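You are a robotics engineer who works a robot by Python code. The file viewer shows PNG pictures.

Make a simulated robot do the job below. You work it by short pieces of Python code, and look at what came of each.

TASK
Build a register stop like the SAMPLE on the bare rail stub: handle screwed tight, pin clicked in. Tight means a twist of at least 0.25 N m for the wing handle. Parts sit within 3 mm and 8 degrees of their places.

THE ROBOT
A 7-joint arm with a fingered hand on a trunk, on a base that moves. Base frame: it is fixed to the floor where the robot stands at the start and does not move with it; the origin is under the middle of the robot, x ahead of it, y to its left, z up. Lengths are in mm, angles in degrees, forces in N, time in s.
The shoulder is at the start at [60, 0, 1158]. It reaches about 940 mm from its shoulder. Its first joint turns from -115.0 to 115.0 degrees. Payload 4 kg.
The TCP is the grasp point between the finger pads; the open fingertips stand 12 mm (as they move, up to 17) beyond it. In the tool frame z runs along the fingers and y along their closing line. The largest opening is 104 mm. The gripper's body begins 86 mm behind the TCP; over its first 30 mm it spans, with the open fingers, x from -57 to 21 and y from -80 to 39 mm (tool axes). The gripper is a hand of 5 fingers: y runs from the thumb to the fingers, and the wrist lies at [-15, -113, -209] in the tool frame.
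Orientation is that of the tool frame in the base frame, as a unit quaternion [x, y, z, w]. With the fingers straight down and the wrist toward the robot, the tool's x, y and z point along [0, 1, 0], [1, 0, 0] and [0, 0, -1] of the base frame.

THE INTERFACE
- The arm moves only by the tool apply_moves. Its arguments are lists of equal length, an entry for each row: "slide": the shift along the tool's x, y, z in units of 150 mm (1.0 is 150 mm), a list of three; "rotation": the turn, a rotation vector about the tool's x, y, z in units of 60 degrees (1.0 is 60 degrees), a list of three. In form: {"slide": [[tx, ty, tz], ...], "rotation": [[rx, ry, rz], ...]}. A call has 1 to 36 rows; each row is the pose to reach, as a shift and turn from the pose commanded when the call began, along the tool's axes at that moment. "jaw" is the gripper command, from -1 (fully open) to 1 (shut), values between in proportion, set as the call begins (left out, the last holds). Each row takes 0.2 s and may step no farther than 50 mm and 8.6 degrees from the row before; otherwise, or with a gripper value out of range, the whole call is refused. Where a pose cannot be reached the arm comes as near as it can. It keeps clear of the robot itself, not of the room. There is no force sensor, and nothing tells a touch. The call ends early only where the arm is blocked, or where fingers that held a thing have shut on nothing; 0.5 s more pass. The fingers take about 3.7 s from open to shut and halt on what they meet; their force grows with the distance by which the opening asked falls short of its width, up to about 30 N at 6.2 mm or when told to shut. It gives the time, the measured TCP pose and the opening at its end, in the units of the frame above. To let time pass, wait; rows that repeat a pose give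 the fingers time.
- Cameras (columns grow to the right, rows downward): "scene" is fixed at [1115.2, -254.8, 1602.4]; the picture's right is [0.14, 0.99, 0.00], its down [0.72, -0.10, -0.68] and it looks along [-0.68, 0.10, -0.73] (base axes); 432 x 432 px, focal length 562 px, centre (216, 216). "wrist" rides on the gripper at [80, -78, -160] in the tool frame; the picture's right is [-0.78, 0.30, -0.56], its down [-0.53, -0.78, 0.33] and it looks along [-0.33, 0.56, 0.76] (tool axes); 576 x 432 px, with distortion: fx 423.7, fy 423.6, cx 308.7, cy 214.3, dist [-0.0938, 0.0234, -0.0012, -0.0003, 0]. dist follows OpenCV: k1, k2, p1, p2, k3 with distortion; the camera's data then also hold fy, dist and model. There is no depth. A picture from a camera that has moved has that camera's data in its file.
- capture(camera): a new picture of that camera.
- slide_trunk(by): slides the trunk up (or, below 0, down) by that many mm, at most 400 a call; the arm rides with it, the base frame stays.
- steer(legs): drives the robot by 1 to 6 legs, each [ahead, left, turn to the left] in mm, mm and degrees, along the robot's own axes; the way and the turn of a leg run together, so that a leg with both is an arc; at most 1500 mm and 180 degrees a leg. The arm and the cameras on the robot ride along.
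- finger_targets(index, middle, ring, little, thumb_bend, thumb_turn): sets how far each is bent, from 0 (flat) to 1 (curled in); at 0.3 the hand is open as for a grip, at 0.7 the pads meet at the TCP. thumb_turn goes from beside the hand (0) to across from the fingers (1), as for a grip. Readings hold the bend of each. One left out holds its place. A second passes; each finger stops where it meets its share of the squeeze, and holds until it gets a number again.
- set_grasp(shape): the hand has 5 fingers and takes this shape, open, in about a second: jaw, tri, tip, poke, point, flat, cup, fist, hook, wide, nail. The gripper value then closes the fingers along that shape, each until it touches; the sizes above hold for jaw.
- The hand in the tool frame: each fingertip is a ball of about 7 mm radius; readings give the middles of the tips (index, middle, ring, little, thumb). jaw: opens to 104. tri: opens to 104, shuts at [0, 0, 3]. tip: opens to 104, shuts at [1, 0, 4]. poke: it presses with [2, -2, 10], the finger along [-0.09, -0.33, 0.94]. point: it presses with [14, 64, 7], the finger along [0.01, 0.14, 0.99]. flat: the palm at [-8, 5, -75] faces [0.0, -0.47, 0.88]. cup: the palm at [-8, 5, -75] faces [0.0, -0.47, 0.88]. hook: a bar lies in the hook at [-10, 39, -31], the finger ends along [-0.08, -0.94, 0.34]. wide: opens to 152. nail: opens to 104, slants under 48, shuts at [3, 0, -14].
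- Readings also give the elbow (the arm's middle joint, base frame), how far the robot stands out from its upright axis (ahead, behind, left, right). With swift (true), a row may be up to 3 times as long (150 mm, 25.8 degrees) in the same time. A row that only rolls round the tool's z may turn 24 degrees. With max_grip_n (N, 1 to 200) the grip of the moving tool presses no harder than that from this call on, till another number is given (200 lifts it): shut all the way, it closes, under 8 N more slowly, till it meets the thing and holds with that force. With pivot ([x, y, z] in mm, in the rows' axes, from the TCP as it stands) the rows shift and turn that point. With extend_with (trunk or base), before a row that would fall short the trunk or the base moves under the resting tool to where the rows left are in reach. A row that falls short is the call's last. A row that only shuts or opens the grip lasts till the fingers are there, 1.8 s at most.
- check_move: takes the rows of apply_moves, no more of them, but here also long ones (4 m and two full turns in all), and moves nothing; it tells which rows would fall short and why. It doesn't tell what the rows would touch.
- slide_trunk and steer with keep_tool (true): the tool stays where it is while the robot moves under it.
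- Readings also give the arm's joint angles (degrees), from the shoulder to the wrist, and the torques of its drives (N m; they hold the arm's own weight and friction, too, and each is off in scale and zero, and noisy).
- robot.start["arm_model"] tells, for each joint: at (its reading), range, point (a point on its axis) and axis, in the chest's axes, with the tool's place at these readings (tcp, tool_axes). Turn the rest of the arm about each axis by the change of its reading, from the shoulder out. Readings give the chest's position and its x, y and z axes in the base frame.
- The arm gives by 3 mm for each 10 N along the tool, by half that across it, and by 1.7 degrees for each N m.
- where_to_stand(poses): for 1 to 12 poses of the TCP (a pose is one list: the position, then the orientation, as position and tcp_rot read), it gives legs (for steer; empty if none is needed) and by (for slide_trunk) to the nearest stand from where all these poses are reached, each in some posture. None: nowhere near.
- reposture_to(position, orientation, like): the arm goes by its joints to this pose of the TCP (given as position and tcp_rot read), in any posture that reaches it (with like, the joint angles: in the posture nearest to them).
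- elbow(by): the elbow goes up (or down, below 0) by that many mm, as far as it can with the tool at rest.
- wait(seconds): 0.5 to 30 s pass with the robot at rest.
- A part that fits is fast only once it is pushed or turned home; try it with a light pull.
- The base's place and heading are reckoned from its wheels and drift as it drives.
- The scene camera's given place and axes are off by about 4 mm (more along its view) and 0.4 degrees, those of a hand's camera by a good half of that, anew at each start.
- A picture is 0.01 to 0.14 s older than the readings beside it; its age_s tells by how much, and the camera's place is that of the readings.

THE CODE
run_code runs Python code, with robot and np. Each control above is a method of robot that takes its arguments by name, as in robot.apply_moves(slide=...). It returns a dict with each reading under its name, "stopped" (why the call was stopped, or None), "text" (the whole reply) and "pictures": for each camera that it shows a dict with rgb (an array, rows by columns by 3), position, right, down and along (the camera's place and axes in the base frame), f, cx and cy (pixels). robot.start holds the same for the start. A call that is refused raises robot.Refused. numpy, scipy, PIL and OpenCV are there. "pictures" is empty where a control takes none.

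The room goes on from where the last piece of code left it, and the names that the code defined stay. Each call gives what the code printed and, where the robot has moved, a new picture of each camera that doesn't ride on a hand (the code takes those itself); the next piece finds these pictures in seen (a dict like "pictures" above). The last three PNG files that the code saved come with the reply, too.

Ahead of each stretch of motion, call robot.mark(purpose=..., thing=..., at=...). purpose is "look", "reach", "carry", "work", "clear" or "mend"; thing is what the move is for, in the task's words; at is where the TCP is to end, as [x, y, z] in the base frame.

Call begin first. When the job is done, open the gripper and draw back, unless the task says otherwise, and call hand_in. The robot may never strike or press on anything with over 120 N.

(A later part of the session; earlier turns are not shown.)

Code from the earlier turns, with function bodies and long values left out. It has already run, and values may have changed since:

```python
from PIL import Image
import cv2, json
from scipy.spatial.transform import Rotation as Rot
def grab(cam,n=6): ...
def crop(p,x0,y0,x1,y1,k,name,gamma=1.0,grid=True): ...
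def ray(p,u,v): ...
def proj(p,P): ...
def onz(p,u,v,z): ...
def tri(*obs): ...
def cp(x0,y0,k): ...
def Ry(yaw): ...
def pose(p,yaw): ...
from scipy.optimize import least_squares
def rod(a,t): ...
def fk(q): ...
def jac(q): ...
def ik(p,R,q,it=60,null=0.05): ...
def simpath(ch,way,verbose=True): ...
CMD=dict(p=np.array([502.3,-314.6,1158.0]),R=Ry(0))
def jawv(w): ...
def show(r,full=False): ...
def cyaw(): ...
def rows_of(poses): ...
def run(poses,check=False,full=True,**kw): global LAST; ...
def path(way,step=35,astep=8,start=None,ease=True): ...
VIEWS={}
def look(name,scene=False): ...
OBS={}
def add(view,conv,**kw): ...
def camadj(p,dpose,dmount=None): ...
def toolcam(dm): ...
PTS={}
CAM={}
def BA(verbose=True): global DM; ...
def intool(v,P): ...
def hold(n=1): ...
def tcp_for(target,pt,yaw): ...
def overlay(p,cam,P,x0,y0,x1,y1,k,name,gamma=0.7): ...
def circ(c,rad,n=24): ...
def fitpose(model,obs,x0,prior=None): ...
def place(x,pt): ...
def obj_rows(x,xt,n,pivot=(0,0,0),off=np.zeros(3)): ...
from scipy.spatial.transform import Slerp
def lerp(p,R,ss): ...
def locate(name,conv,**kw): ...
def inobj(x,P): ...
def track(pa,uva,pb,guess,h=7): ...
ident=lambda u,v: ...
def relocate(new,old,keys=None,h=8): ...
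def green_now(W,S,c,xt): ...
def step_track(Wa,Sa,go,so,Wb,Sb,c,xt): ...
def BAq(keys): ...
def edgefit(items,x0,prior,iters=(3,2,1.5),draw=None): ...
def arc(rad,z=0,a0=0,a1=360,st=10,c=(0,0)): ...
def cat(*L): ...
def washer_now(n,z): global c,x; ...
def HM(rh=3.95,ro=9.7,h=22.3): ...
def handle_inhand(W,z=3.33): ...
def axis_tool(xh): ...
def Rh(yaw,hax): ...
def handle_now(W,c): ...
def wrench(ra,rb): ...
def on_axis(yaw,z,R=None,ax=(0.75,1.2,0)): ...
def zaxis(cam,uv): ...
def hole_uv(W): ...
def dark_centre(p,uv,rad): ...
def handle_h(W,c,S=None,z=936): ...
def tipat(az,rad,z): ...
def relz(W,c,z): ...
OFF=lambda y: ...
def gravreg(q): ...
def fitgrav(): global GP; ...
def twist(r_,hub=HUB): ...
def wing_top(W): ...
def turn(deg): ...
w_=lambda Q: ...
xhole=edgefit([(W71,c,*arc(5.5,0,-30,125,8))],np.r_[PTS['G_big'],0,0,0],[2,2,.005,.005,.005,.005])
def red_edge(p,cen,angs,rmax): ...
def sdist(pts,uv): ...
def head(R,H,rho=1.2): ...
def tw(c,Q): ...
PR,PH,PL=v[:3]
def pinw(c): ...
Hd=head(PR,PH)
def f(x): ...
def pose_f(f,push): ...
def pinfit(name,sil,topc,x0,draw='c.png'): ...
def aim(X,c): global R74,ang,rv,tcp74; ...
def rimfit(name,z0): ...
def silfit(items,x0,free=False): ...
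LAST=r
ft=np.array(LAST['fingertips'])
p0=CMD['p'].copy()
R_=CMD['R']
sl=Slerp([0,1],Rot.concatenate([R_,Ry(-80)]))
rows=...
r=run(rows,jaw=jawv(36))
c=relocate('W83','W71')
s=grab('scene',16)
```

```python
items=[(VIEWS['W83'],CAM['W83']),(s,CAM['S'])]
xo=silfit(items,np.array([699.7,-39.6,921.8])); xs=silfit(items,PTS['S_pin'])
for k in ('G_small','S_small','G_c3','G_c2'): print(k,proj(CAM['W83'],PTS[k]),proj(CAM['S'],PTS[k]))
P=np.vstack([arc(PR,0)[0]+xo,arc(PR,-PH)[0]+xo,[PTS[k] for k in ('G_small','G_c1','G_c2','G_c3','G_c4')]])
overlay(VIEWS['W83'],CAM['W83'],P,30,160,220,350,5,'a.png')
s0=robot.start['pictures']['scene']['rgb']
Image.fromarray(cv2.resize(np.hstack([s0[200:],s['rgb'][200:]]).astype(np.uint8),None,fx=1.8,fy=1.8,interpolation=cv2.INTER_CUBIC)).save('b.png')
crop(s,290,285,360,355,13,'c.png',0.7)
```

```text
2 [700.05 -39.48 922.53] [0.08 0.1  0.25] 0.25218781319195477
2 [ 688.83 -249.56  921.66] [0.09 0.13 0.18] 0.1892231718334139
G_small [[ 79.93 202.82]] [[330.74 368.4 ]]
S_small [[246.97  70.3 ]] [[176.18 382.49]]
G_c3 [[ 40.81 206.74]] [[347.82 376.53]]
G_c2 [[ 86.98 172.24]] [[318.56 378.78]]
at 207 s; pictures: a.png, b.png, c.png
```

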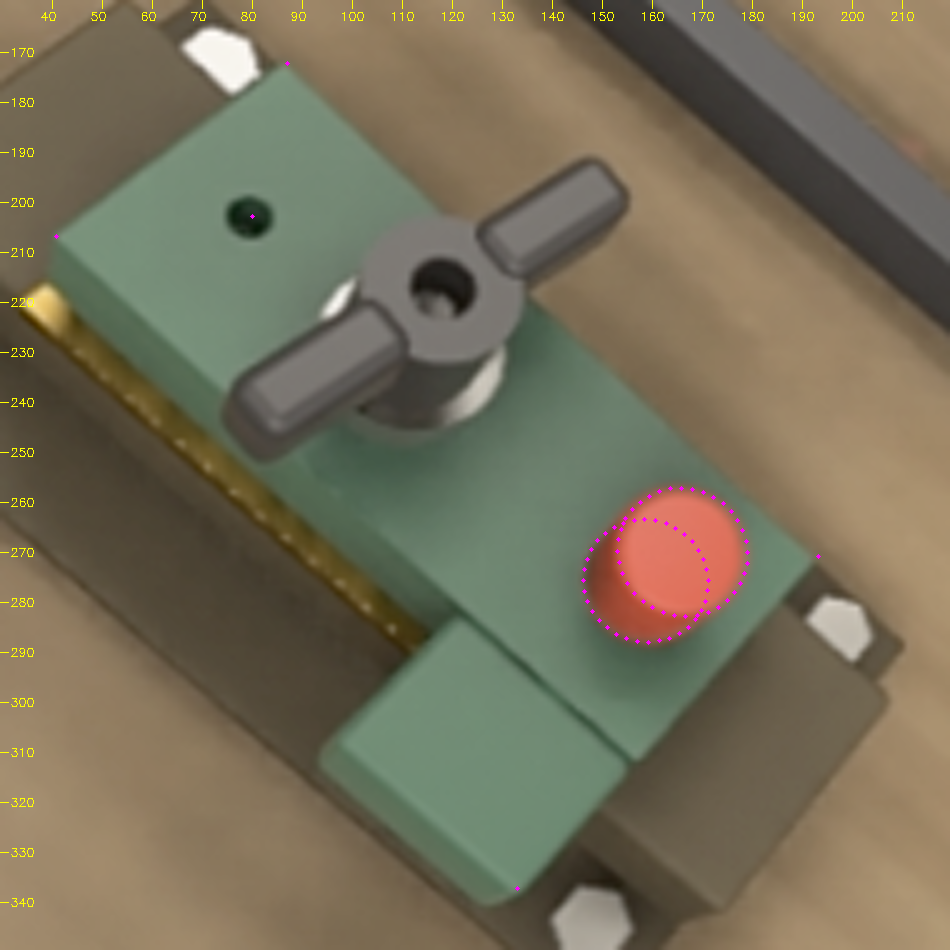

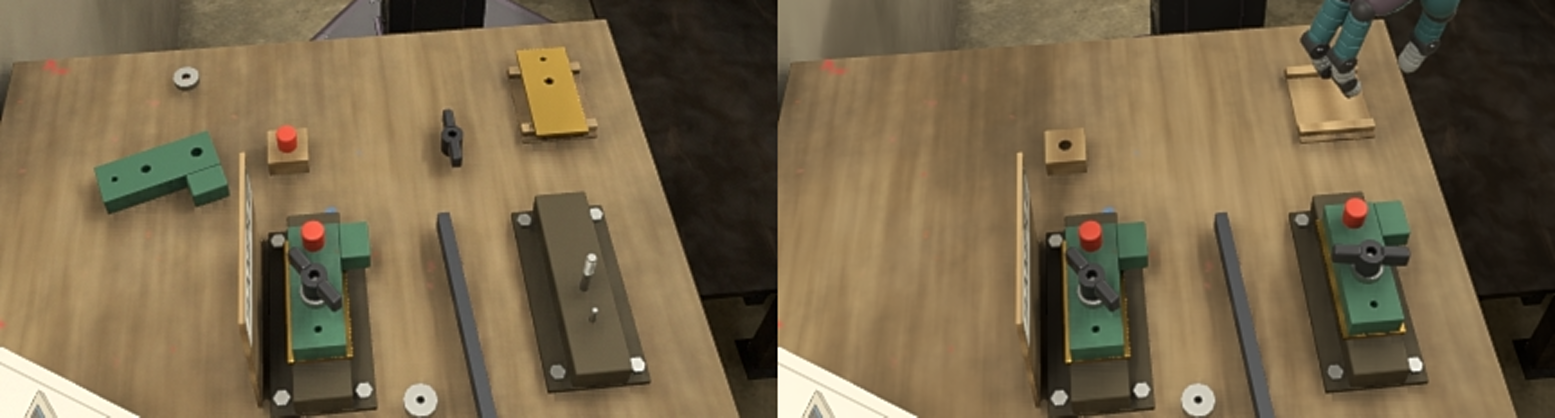

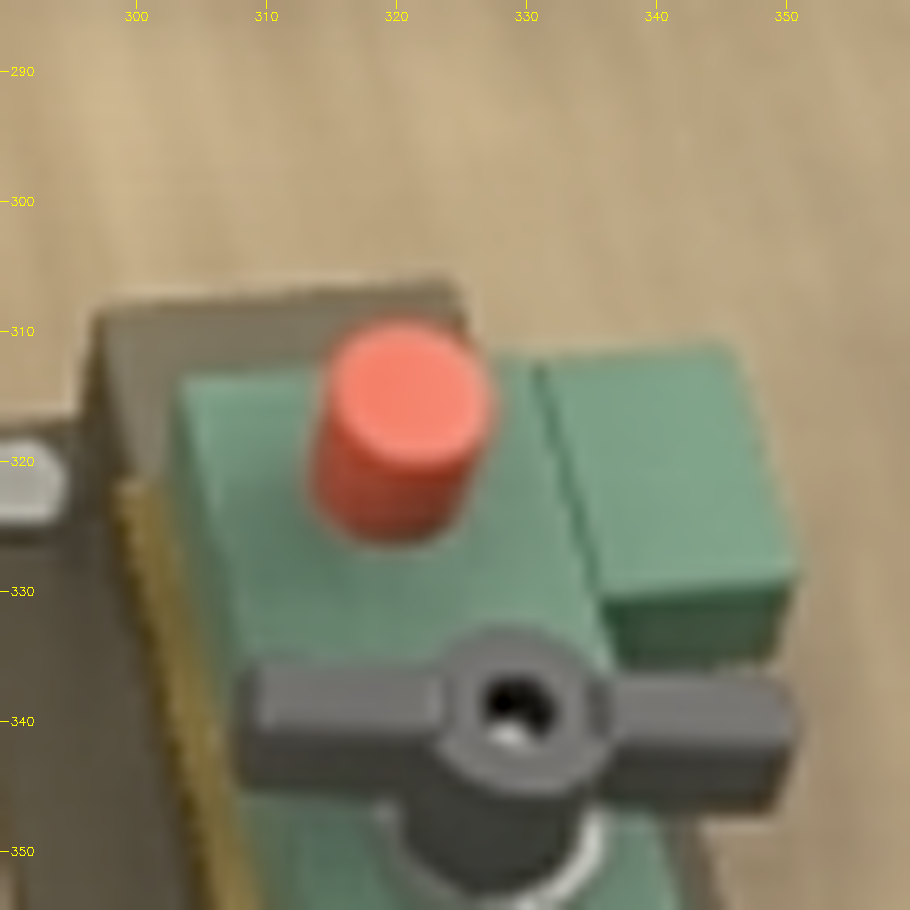

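```python
VIEWS['W83']['rgb']=grab('wrist',20)['rgb']; s=grab('scene',30)
# align the block's top face: warp the close view W71 (hole seen) onto W83 via the plane z=903.5, then refine by ECC
c71=CAM['W71']; c83=CAM['W83']
def ortho(p,cam,z=903.5,k=4):
    gx,gy=np.meshgrid(np.arange(670,800,1/k),np.arange(-75,15,1/k)); P=np.stack([gx.ravel(),gy.ravel(),0*gx.ravel()+z],1); uv=proj(cam,P).astype(np.float32)
    return cv2.remap(p['rgb'],uv[:,0].reshape(gx.shape),uv[:,1].reshape(gx.shape),cv2.INTER_CUBIC)
oo=[ortho(VIEWS['W71'],c71),ortho(VIEWS['W83'],c83),ortho(s,CAM['S']),ortho(VIEWS['W80'],CAM['W80'])]
Image.fromarray(np.vstack([np.hstack(oo[:2]),np.hstack(oo[2:])])).save('a.png')
def seg(a,b,n=20):
    a=np.array(a,float);b=np.array(b,float); t=np.linspace(0,1,n)[:,None]; return a+(b-a)*t,np.tile((b-a)/np.linalg.norm(b-a),(n,1))
for nm,p,cam in (('W71',VIEWS['W71'],c71),('W80',VIEWS['W80'],CAM['W80']),('W81',VIEWS['W81'],CAM['W81']),('W82',VIEWS['W82'],CAM['W82']),('W83',VIEWS['W83'],c83),('S',s,CAM['S'])):
    o=ortho(p,cam,k=8)[...,1].astype(float); gx,gy=np.meshgrid(np.arange(670,800,1/8),np.arange(-75,15,1/8))
    rr=np.hypot(gx-773.67,gy+44.27); bg=np.median(o[(rr>5)&(rr<6.5)]); wt=np.clip((bg*0.85-o)/(bg*0.3),0,1)*(rr<5)
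    # seam between block and tab
    ys=[]
    xs_=np.arange(706,715,1.)
    for x in xs_:
        m=(np.abs(gx[0]-x)<0.5); col=o[:,m].mean(1); yy=gy[:,0]; mm=(yy>-23.5)&(yy<-17.5); d=np.clip(np.percentile(col[mm],45)-col[mm],0,None)**2; ys.append((d*yy[mm]).sum()/d.sum())
    print(nm,'small hole',round((wt*gx).sum()/wt.sum(),2),round((wt*gy).sum()/wt.sum(),2),'seam y',np.round(np.mean(ys),2))
print({k:v for k,v in OBS['G_big'].items()}, proj(CAM['S'],PTS['G_big']),proj(CAM['S'],xhole[:3]))
for nm,p,cam in (('W83',VIEWS['W83'],c83),('S',s,CAM['S'])):
    cen=proj(cam,xo-[0,0,9])[0]; e=red_edge(p,cen,np.arange(0,360,6),np.linalg.norm(proj(cam,Hd+xo)-cen,axis=1).max()+5)
    so=least_squares(lambda x:sdist(e,proj(cam,Hd+[x[0],x[1],921.75]))-x[2],[699.7,-39.6,0],loss='soft_l1',f_scale=0.3); d=cam['position']-[700,-40,912]
    print(nm,'xy if seated',so.x,'apparent shift per mm up',-d[:2]/d[2])
```

```text
W71 small hole 773.58 -44.21 seam y -19.64
W80 small hole 773.64 -43.91 seam y -19.47
W81 small hole 773.66 -43.98 seam y -19.57
W82 small hole 773.68 -43.93 seam y -19.53
W83 small hole 773.78 -43.93 seam y -19.55
S small hole 773.79 -44.22 seam y -20.1
{'S': (319.3333333333333, 321.72222222222223), 'W23': (np.float64(240.91190300906428), np.float64(243.60495431488883)), 'W38': (184.125, 253.0), 'W46': (151.75, 290.5), 'W47': (132.75, 255.5), 'W62': (220.5, 380.0)} [[319.32 321.84]] [[319.22 321.68]]
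W83 xy if seated [700.07 -39.71   0.15] apparent shift per mm up [-0.08 -0.36]
S xy if seated [699.52 -39.38  -0.02] apparent shift per mm up [-0.61  0.31]
at 207 s; pictures: a.png
```

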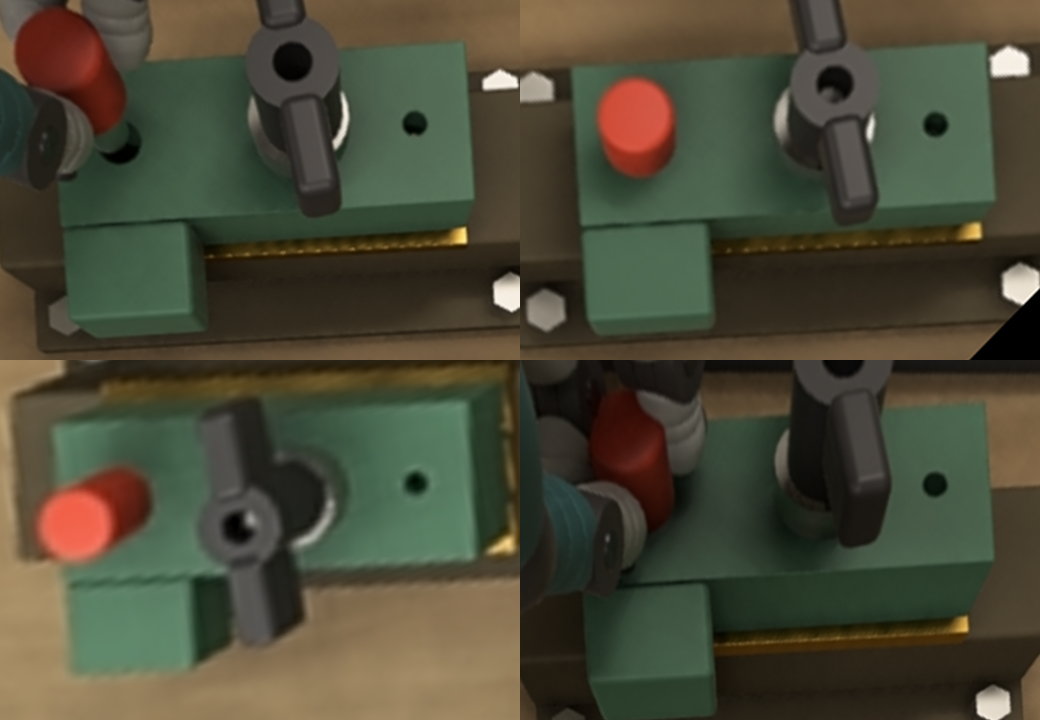

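```python
def fullfit(items,x0,hole=None,sd=0.3):
    data=[]
    for p,c_,angs in items:
        cen=proj(c_,np.array(x0)-[0,0,9])[0]; uv=proj(c_,Hd+x0); e=red_edge(p,cen,angs,np.linalg.norm(uv-cen,axis=1).max()+6)
        ok=np.abs(sdist(e,uv))<3.5; data.append((c_,e[ok]))
    def f(x):
        X=np.r_[x[:3],0,x[3:5]]; b=place(X,np.array([[0,0,-PH]]))[0]
        return np.concatenate([(sdist(e,proj(c_,place(X,Hd)))-x[5+i])/0.3 for i,(c_,e) in enumerate(data)]+[x[5:]/0.15]+([(b[:2]-hole)/sd] if hole is not None else []))
    so=least_squares(f,np.r_[x0,0,0,np.zeros(len(data))],loss='cauchy'); X=np.r_[so.x[:3],0,so.x[3:5]]
    print(so.x,'sd',np.sqrt(np.diag(np.linalg.inv(so.jac.T@so.jac)))[:5],'bottom',place(X,np.array([[0,0,-PH]]))[0]); return X
A=np.arange(0,360,6)
print('ours'); fullfit([(VIEWS['W83'],c83,A),(s,CAM['S'],A)],xo)
print('sample'); fullfit([(VIEWS['W83'],c83,A),(s,CAM['S'],A)],xs)
print('W82'); X=fullfit([(VIEWS['W82'],CAM['W82'],np.r_[np.arange(130,360,5),np.arange(0,50,5)])],np.array([701,-40,922.5]),xhole[:2])
overlay(VIEWS['W82'],CAM['W82'],np.vstack([arc(PR,0)[0],arc(PR,-PH)[0]])+[699.64,-39.6,921.75],245,228,345,328,9,'a.png')
for n in ('W78','W79','W80','W81'):
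    print(n); fullfit([(VIEWS[n],CAM[n],np.r_[np.arange(145,235,4),np.arange(300,322,4),np.arange(5,35,4)])],np.array([699.7,-39.6,922]),xhole[:2])
```

```text
ours
[700.31 -39.51 922.36   1.58  -0.12   0.13   0.01] sd [0.07 0.14 0.19 0.39 0.69] bottom [699.8  -39.54 904.02]
sample
[ 688.87 -249.63  921.53    0.5     0.42    0.      0.01] sd [0.14 0.21 0.14 0.66 0.86] bottom [ 688.71 -249.5   903.18]
W82
[701.19 -39.51 922.87   1.89  -0.57  -0.06] sd [0.17 0.87 0.54 0.54 2.46] bottom [700.59 -39.7  904.53]
W78
[699.97 -40.74 922.23   1.76   3.84   0.19] sd [0.45 2.73 1.46 0.8  8.46] bottom [699.41 -39.51 903.93]
W79
[699.5  -39.49 922.14   0.44  -0.29   0.05] sd [0.81 2.99 1.39 2.65 9.17] bottom [699.36 -39.59 903.79]
W80
[699.08 -40.53 921.4   -0.9    3.06   0.13] sd [0.26 1.43 0.74 0.66 4.3 ] bottom [699.37 -39.55 903.08]
W81
[699.56 -42.41 920.83   0.1    8.94   0.09] sd [0.49 2.24 1.05 1.53 7.14] bottom [699.53 -39.56 902.71]
at 207 s; pictures: a.png
```

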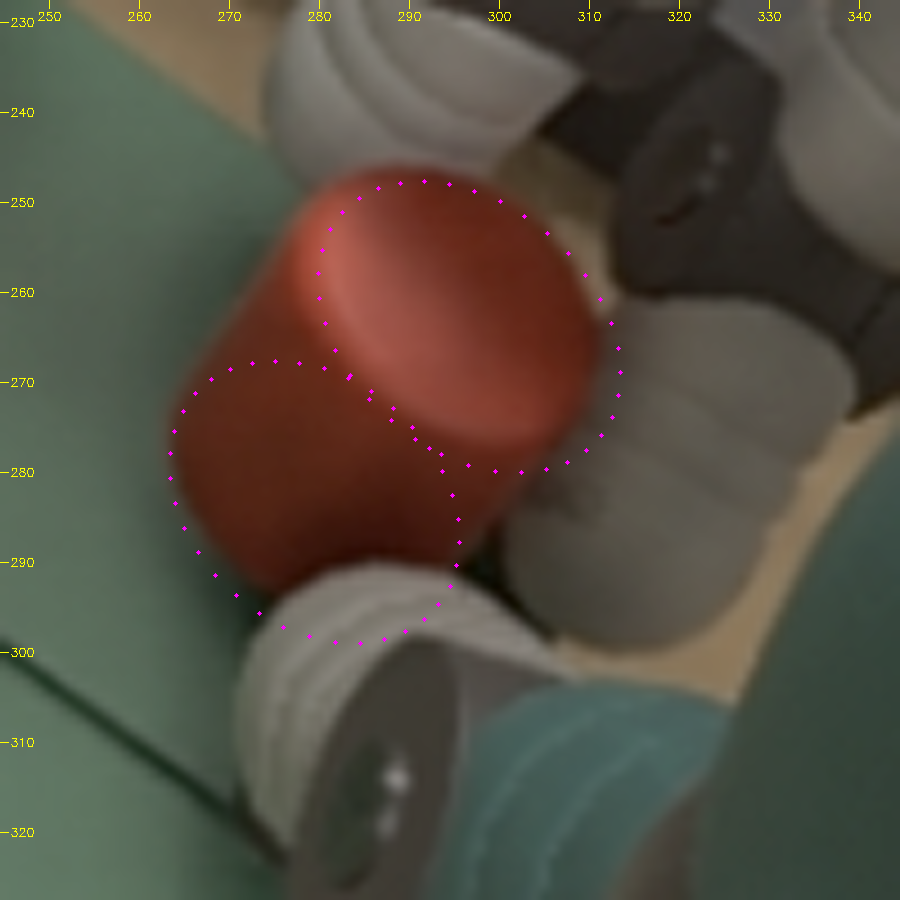

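```python
s_before=s
robot.mark(purpose='mend',thing='pin',at=[698.3,-41.9,932])
r=robot.set_grasp(shape='poke'); LAST=r; show(r,True)
rows=lerp([699.7,-43.2,938.5],Ry(-80),[0.12,0.36,0.62,0.82,0.95,1.0])
run(rows,check=True)
look('W84'); Image.fromarray(cv2.resize(VIEWS['W84']['rgb'].astype(np.uint8),None,fx=1.8,fy=1.8,interpolation=cv2.INTER_CUBIC)).save('a.png')
```

```text
t 208.4 stop None pos [657.2, -27.2, 1044.5] cmd [ 660.6  -30.4 1044.3] ypr [-80.13   0.02  -0.23] cmdyaw -80.0 open 0.3
  q [-56.3, 47.9, -63.6, 95.8, 6.1, 53.9, 81.1] tau [-0.3, -13.45, -6.76, -5.22, -0.66, -0.22, 0.06] 
  tips [[1.7, 4.0, 4.2], [-9.5, -3.3, -42.5], [-25.8, -6.8, -48.7], [-38.0, -9.2, -57.2], [11.6, 2.5, -37.4]] [0.7, 0.9, 0.91, 0.93, 1.0, 0.93] chest [117.8, -27.9, 1158.5]
every row is in reach
fingertips at the last pose, as now bent (base frame): [[700.0, -45.0, 935.0], [688.0, -40.0, 981.0], [671.0, -39.0, 988.0], [658.0, -40.0, 996.0], [708.0, -42.0, 977.0]]
at 208 s; pictures: scene, a.png
```

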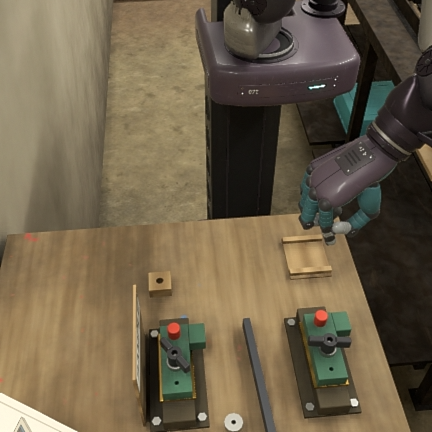

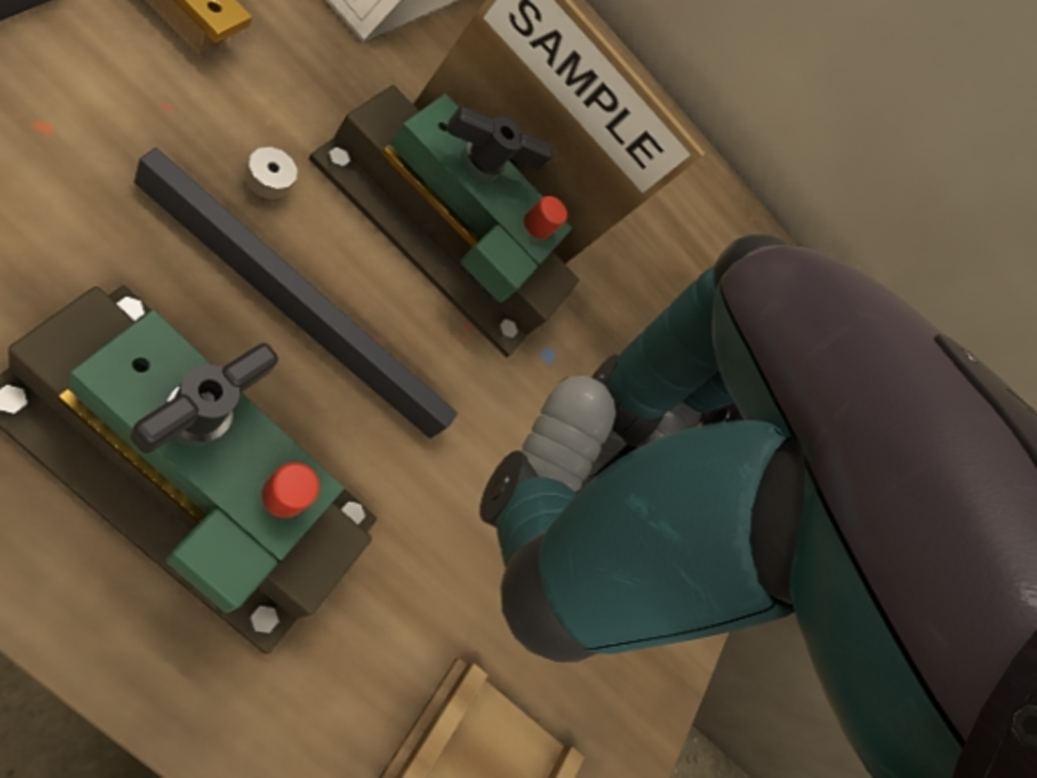

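```python
r=run(lerp([698.9,-38.2,938.0],Ry(-80),[0.12,0.36,0.62,0.82,0.95,1.0]))
w=twist(r,(2,3,8))
look('W85'); c=relocate('W85','W71')
ft=np.array(LAST['fingertips']); print(c['tcp']+ft@c['Rt'].T)
crop(VIEWS['W85'],225,218,345,338,8,'a.png',0.7)
s=grab('scene',12); crop(s,290,280,360,350,13,'b.png',0.7)
```

```text
t 210.1 stop None pos [696.4, -37.9, 938.4] cmd [698.9 -38.2 938. ] ypr [-80.13   0.02  -0.23] cmdyaw -80.0 open 0.3
  q [-46.5, 61.2, -54.4, 89.9, 12.0, 45.7, 83.6] tau [-0.13, -16.12, -6.7, -4.29, -0.49, -0.29, 0.1] 
  tips [[2.0, -1.0, 3.1], [-9.6, -4.0, -47.1], [-25.3, -6.9, -56.0], [-36.4, -8.9, -60.9], [5.4, -2.9, -41.4]] [0.71, 0.93, 0.95, 0.96, 1.0, 1.0] chest [118.2, -27.9, 1158.5]
d [ 0.15  0.17  0.47 -0.21  0.11 -0.01  0.03] wrench [ 0.38  0.19 -0.85  0.    0.02 -0.05] sd [0.53 0.48 0.82 0.08 0.08 0.06]
W85 d [ 0.42 -0.02  1.06  0.07 -0.14  0.05] tcp [697.41 -37.66 938.21] tcp-cmd [-1.49  0.54  0.21] res 1.7
[[699.22 -36.34 935.11]
 [687.23 -35.28 985.3 ]
 [671.26 -35.08 994.19]
 [659.98 -34.99 999.08]
 [702.21 -33.83 979.61]]
at 210 s; pictures: scene, a.png, b.png
```

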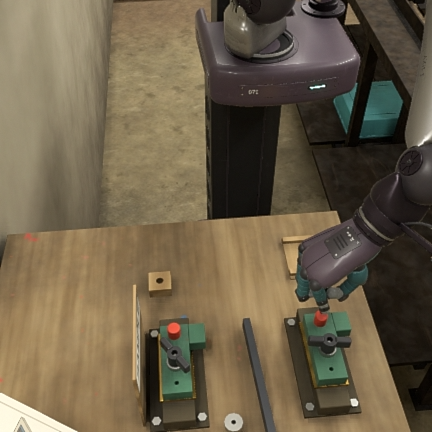

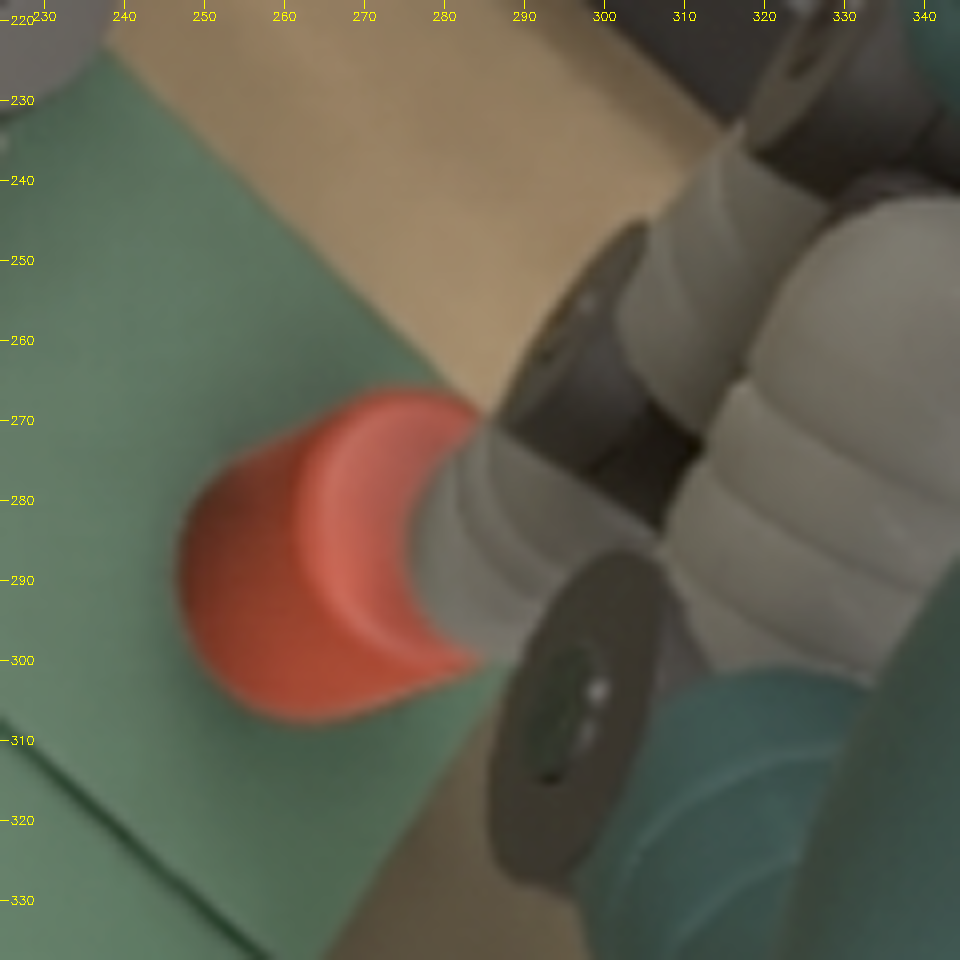

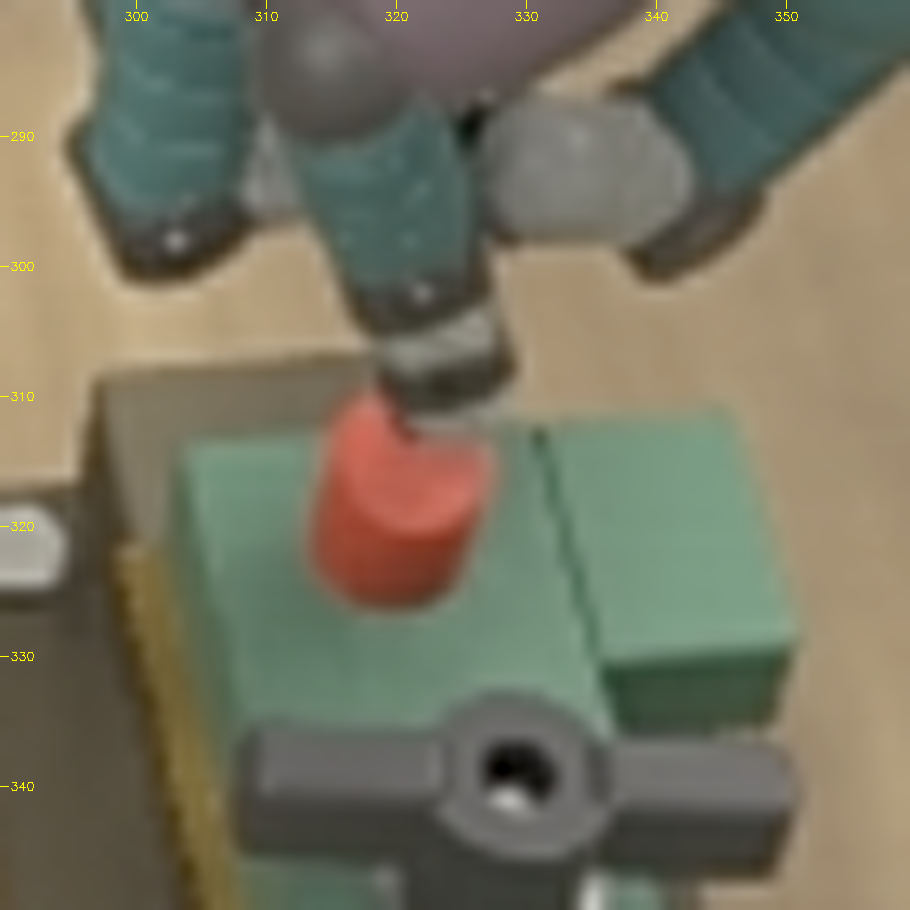

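```python
AA=np.arange(62,285,4)
Xb=fullfit([(VIEWS['W85'],CAM['W85'],AA),(VIEWS['W83'],c83,A),(s_before,CAM['S'],A)],xo)
robot.mark(purpose='work',thing='pin',at=[698,-40.3,932])
R_=CMD['R']
r=run([(np.array([699.5,-40.9,z]),R_) for z in (936,933,930.5,928,925.5,923.5)])
w=twist(r,(2,0,8))
look('W86'); c=relocate('W86','W85')
ft=np.array(LAST['fingertips']); print((c['tcp']+ft@c['Rt'].T)[0])
crop(VIEWS['W86'],225,218,345,338,8,'a.png',0.7)
s=grab('scene',20); crop(s,290,280,360,350,13,'b.png',0.7)
def simple(n,angs=np.arange(80,250,4)):
    cam=CAM[n]; cen=proj(cam,xo-[0,0,12])[0]; e=red_edge(VIEWS[n],cen,angs,32); ok=np.abs(sdist(e,proj(cam,Hd+xo)))<3.5; e=e[ok]
    so=least_squares(lambda x:sdist(e,proj(cam,Hd+[x[0],-39.6,x[1]])),[699.7,922],loss='cauchy',f_scale=0.3); print(n,'x,z',so.x,len(e))
simple('W85'); simple('W86')
```

```text
[700.41 -39.45 922.51   2.22  -0.88  -0.     0.12   0.01] sd [0.05 0.11 0.16 0.3  0.5 ] bottom [699.69 -39.73 904.18]
t 211.6 stop None pos [699.0, -41.9, 932.0] cmd [699.5 -40.9 923.5] ypr [-80.13  -0.27   0.44] cmdyaw -80.0 open 0.3
  q [-46.0, 62.1, -54.1, 89.8, 12.2, 44.5, 83.9] tau [-1.79, -10.56, 0.56, -1.41, 1.29, 0.1, -0.16] 
  tips [[2.5, -3.8, 2.3], [-9.6, -4.0, -47.1], [-25.3, -6.9, -56.0], [-36.4, -8.9, -60.9], [5.4, -2.9, -41.4]] [0.72, 0.93, 0.95, 0.96, 1.0, 1.0] chest [115.2, -27.6, 1159.2]
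d [-1.51  5.84  7.77  2.57  1.88  0.39 -0.22] wrench [  0.06   3.1  -19.07   0.03  -0.01   0.01] sd [0.54 0.48 0.83 0.08 0.08 0.06]
W86 d [ 0.29 -0.79  0.61  0.07 -0.1   0.01] tcp [699.11 -41.96 933.14] tcp-cmd [-0.39 -1.06  9.64] res 1.53
[700.95 -37.8  930.85]
W85 x,z [699.93 922.74] 35
W86 x,z [700.06 920.55] 35
at 212 s; pictures: scene, a.png, b.png
```

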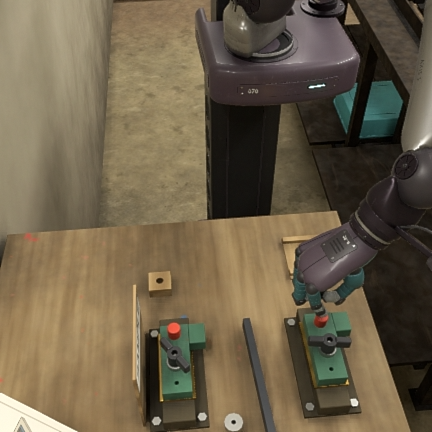

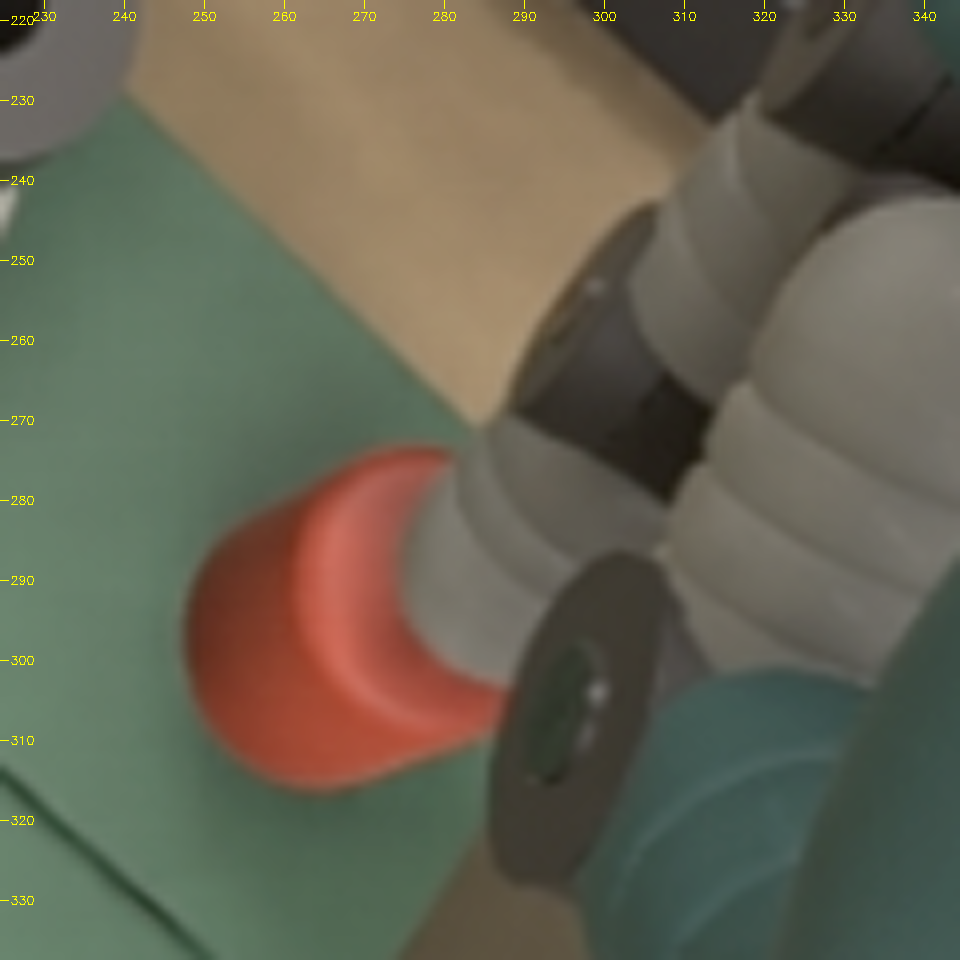

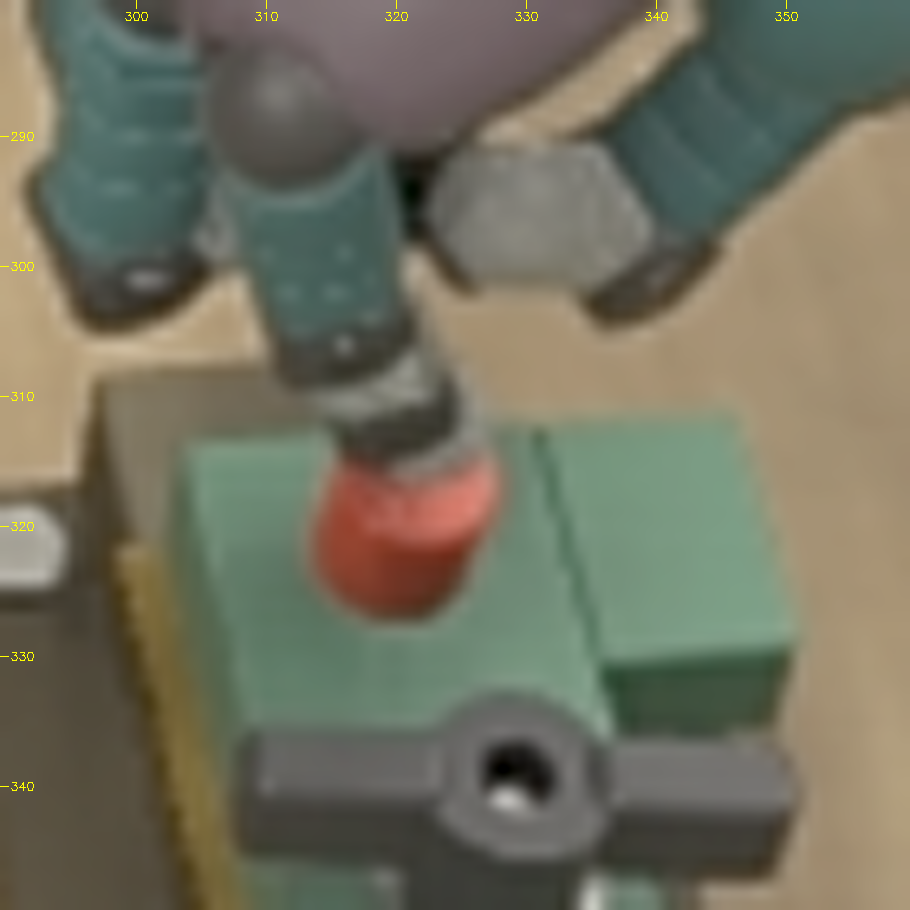

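```python
X=fullfit([(VIEWS['W86'],CAM['W86'],np.arange(45,285,4)),(s,CAM['S'],np.arange(-35,215,6))],np.array([700,-39.2,921.5]))
overlay(VIEWS['W86'],CAM['W86'],place(X,np.vstack([arc(PR,0)[0],arc(PR,-PH)[0]])),235,255,315,335,11,'a.png')
overlay(s,CAM['S'],place(X,np.vstack([arc(PR,0)[0],arc(PR,-PH)[0]])),300,298,340,338,22,'b.png')
```

```text
[701.28 -38.59 921.05   4.54  -3.11  -0.01   0.02] sd [0.14 0.23 0.21 0.62 0.93] bottom [699.83 -39.58 902.79]
at 212 s; pictures: a.png, b.png
```

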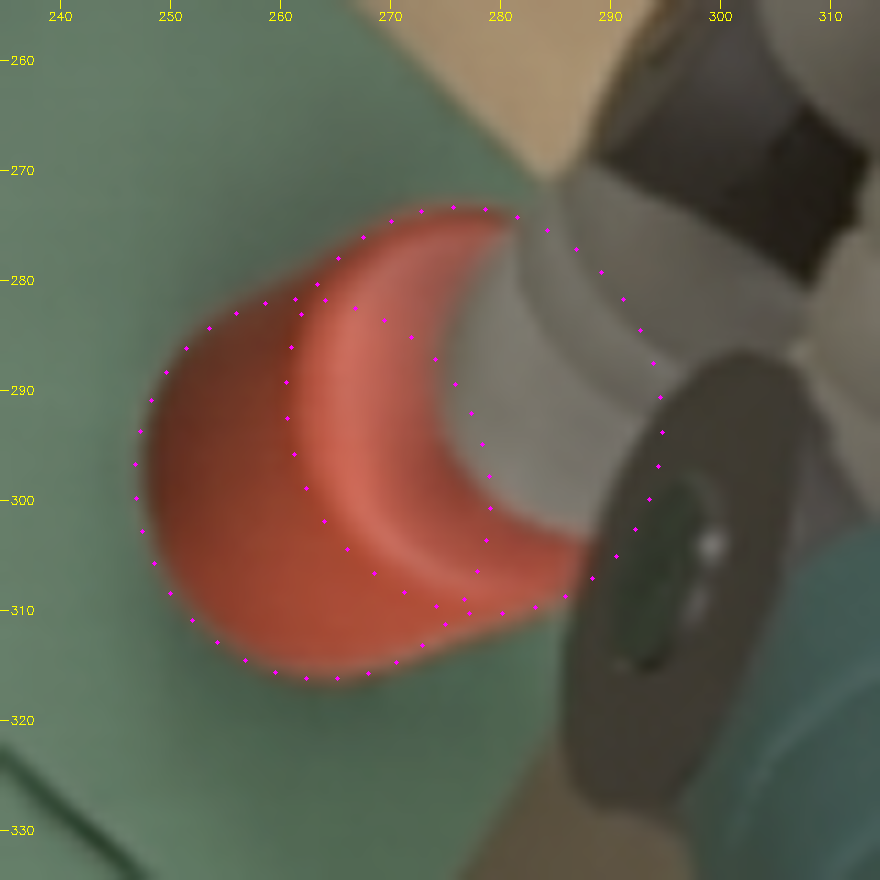

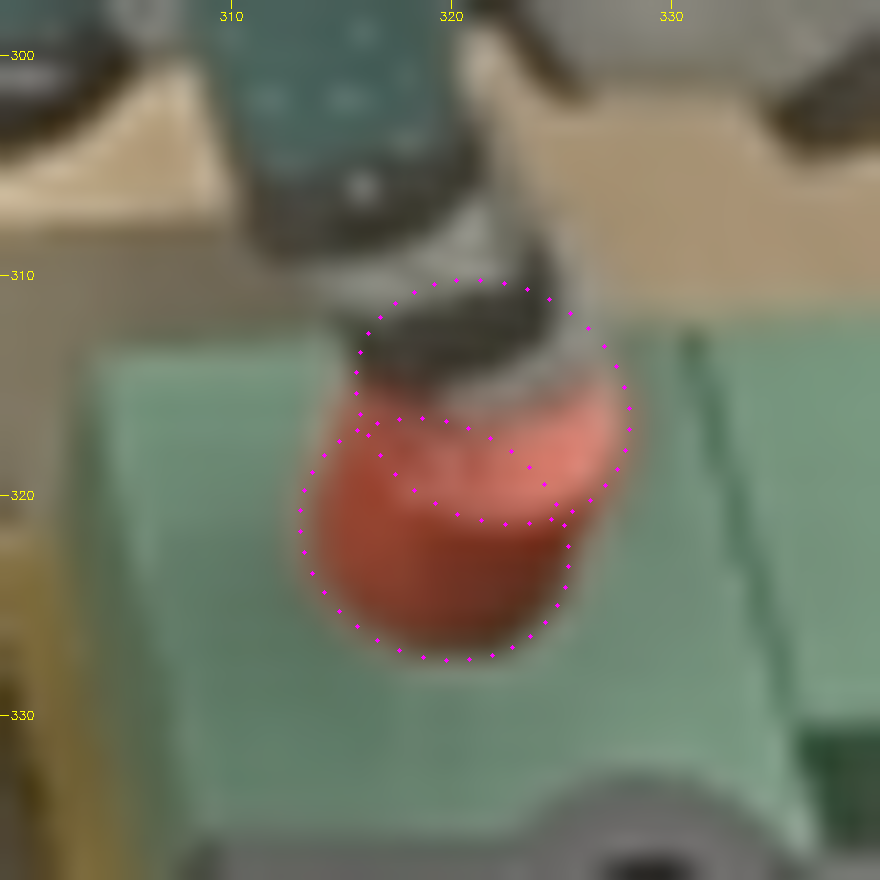

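```python
r=run(lerp([697.2,-42.2,919.5],CMD['R'],[0.35,0.7,1.0]))
w=twist(r,(2,-2,8))
look('W87'); c=relocate('W87','W86')
ft=np.array(LAST['fingertips']); print((c['tcp']+ft@c['Rt'].T)[0])
s=grab('scene',20)
X=fullfit([(VIEWS['W87'],CAM['W87'],np.arange(45,285,4)),(s,CAM['S'],np.arange(-35,215,6))],np.array([700,-39.2,921.2]))
crop(VIEWS['W87'],225,218,345,338,8,'a.png',0.7); crop(s,290,280,360,350,13,'b.png',0.7)
```

```text
t 212.8 stop None pos [696.6, -41.3, 933.1] cmd [697.2 -42.2 919.5] ypr [-80.13  -0.19   0.9 ] cmdyaw -80.0 open 0.3
  q [-46.1, 62.0, -54.1, 90.2, 12.2, 44.0, 84.0] tau [-1.12, -8.21, 2.62, 0.32, 1.49, 0.61, -0.36] 
  tips [[2.5, -3.8, 2.3], [-9.6, -4.0, -47.1], [-25.3, -6.9, -56.0], [-36.4, -8.9, -60.9], [5.4, -2.9, -41.4]] [0.72, 0.93, 0.95, 0.96, 1.0, 1.0] chest [114.9, -27.2, 1159.1]
d [-0.84  8.13  9.82  4.28  2.07  0.9  -0.42] wrench [ -1.29   2.25 -25.07   0.04   0.     0.09] sd [0.54 0.48 0.84 0.08 0.08 0.06]
W87 d [ 0.62 -0.41  0.09  0.11 -0.14  0.06] tcp [698.04 -41.98 932.98] tcp-cmd [ 0.84  0.22 13.48] res 1.48
[699.89 -37.82 930.7 ]
[700.17 -39.39 921.     1.9   -1.15   0.1   -0.02] sd [0.15 0.21 0.18 0.62 0.82] bottom [699.56 -39.76 902.67]
at 213 s; pictures: scene, a.png, b.png
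```

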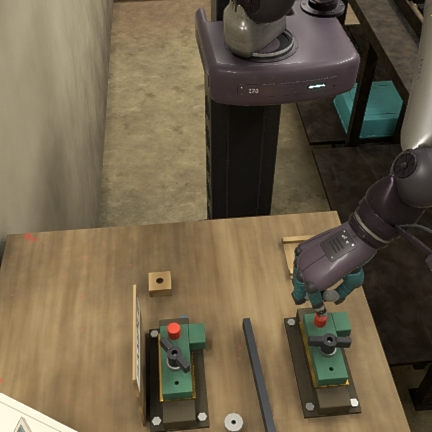

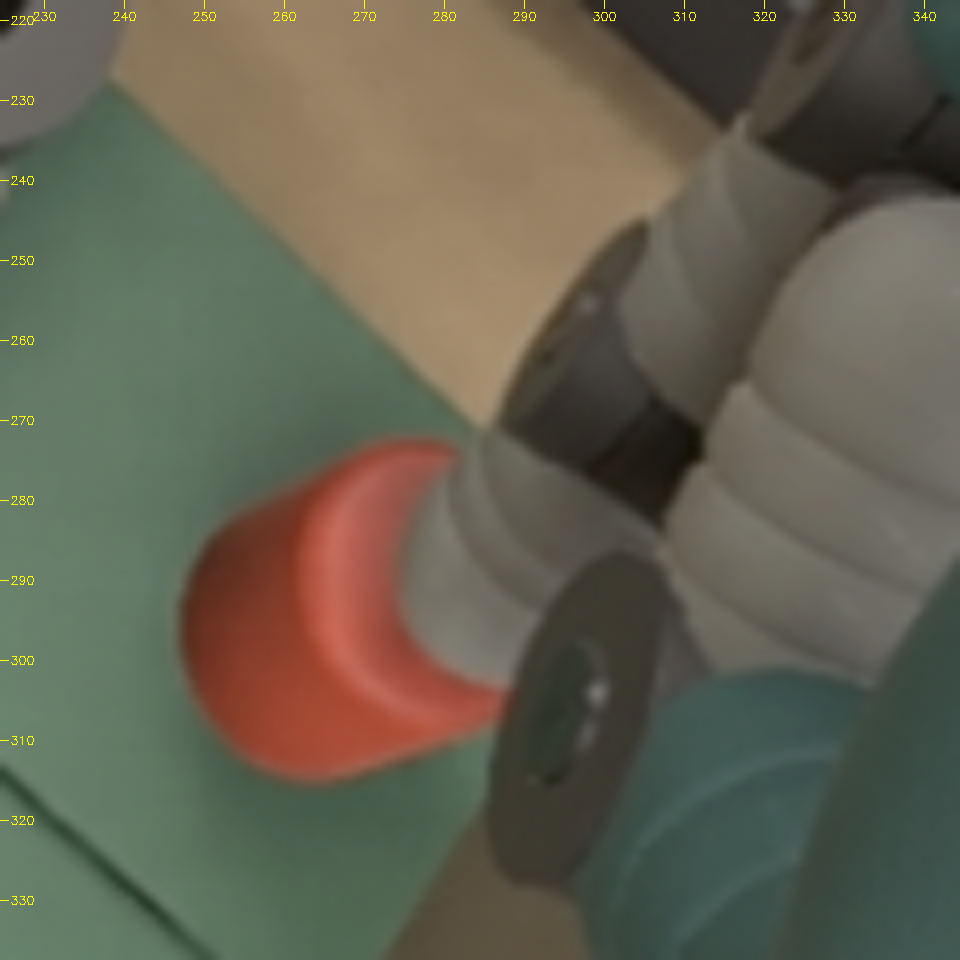

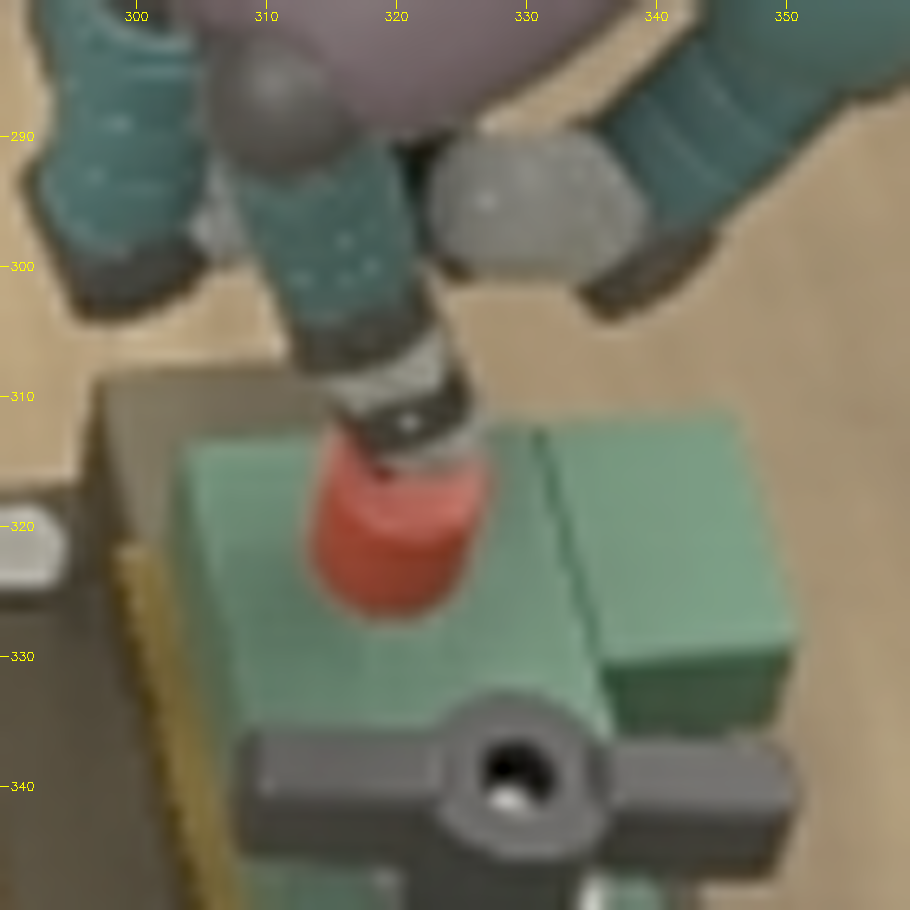

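```python
R_=CMD['R']
r=run([(np.array(p_),R_) for p_ in ([696.85,-42.55,917],[696.5,-42.9,914.5])])
w=twist(r,(2,-2,8))
look('W88'); c=relocate('W88','W87'); s=grab('scene',20)
X=fullfit([(VIEWS['W88'],CAM['W88'],np.arange(45,285,4)),(s,CAM['S'],np.arange(-35,215,6))],np.array([700,-39.2,921.2]))
robot.mark(purpose='clear',thing='pin',at=[698,-40,955])
r=run([(np.array(p_),R_) for p_ in ([697.3,-42.1,920],[698.2,-41.1,927],[699,-40.3,934],[699,-40.3,944],[699,-40.3,955])])
look('W89'); c=relocate('W89','W85'); s=grab('scene',30)
X=fullfit([(VIEWS['W89'],CAM['W89'],np.arange(20,340,4)),(s,CAM['S'],A)],np.array([699.8,-39.5,921.3]))
print('sample'); fullfit([(VIEWS['W89'],CAM['W89'],A),(s,CAM['S'],A)],xs)
crop(VIEWS['W89'],205,218,325,338,8,'a.png',0.7); crop(s,290,280,360,350,13,'b.png',0.7)
```

```text
t 213.8 stop None pos [696.4, -47.2, 931.1] cmd [696.5 -42.9 914.5] ypr [-80.25  -0.2    1.02] cmdyaw -80.0 open 0.3
  q [-45.8, 62.2, -54.1, 90.6, 12.3, 43.2, 84.0] tau [-3.4, -6.62, 7.31, 0.88, 2.5, 1.04, -0.54] 
  tips [[3.1, -6.2, 0.3], [-9.6, -4.0, -47.1], [-25.3, -6.9, -56.0], [-36.4, -8.9, -60.9], [5.4, -2.9, -41.4]] [0.74, 0.93, 0.95, 0.96, 1.0, 1.0] chest [114.0, -28.3, 1157.5]
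d [-3.12  9.69 14.53  4.79  3.07  1.33 -0.6 ] wrench [ -2.75   6.82 -31.94   0.04  -0.     0.1 ] sd [0.54 0.48 0.84 0.08 0.08 0.06]
W88 d [-0.89 -0.07  0.58  0.05 -0.09 -0.03] tcp [697.66 -46.88 930.83] tcp-cmd [ 1.16 -3.98 16.33] res 1.54
[700.1  -39.06 920.77   1.97  -2.31   0.08  -0.04] sd [0.14 0.19 0.19 0.59 0.76] bottom [699.47 -39.8  902.45]
t 215.4 stop None pos [696.6, -37.8, 955.7] cmd [699.  -40.3 955. ] ypr [-80.13  -0.1   -0.12] cmdyaw -80.0 open 0.3
  q [-46.9, 59.3, -55.4, 90.0, 11.1, 47.1, 82.8] tau [-0.67, -16.44, -7.56, -4.05, -0.69, -0.29, 0.02] 
  tips [[1.7, 0.1, 2.9], [-9.6, -4.0, -47.1], [-25.3, -6.9, -56.0], [-36.4, -8.9, -60.9], [5.4, -2.9, -41.4]] [0.71, 0.93, 0.95, 0.96, 1.0, 1.0] chest [117.0, -26.8, 1158.3]
W89 d [-0.22 -0.99 -0.06 -0.01 -0.11 -0.02] tcp [697.62 -38.71 955.74] tcp-cmd [-1.38  1.59  0.74] res 1.61
[699.71 -39.5  921.17   0.64  -0.5    0.07   0.03] sd [0.1  0.13 0.16 0.38 0.56] bottom [699.5  -39.66 902.83]
sample
[ 689.04 -249.53  921.59    0.07    0.51   -0.08    0.02] sd [0.1  0.2  0.1  0.5  0.82] bottom [ 689.02 -249.37  903.24]
at 215 s; pictures: scene, a.png, b.png
```

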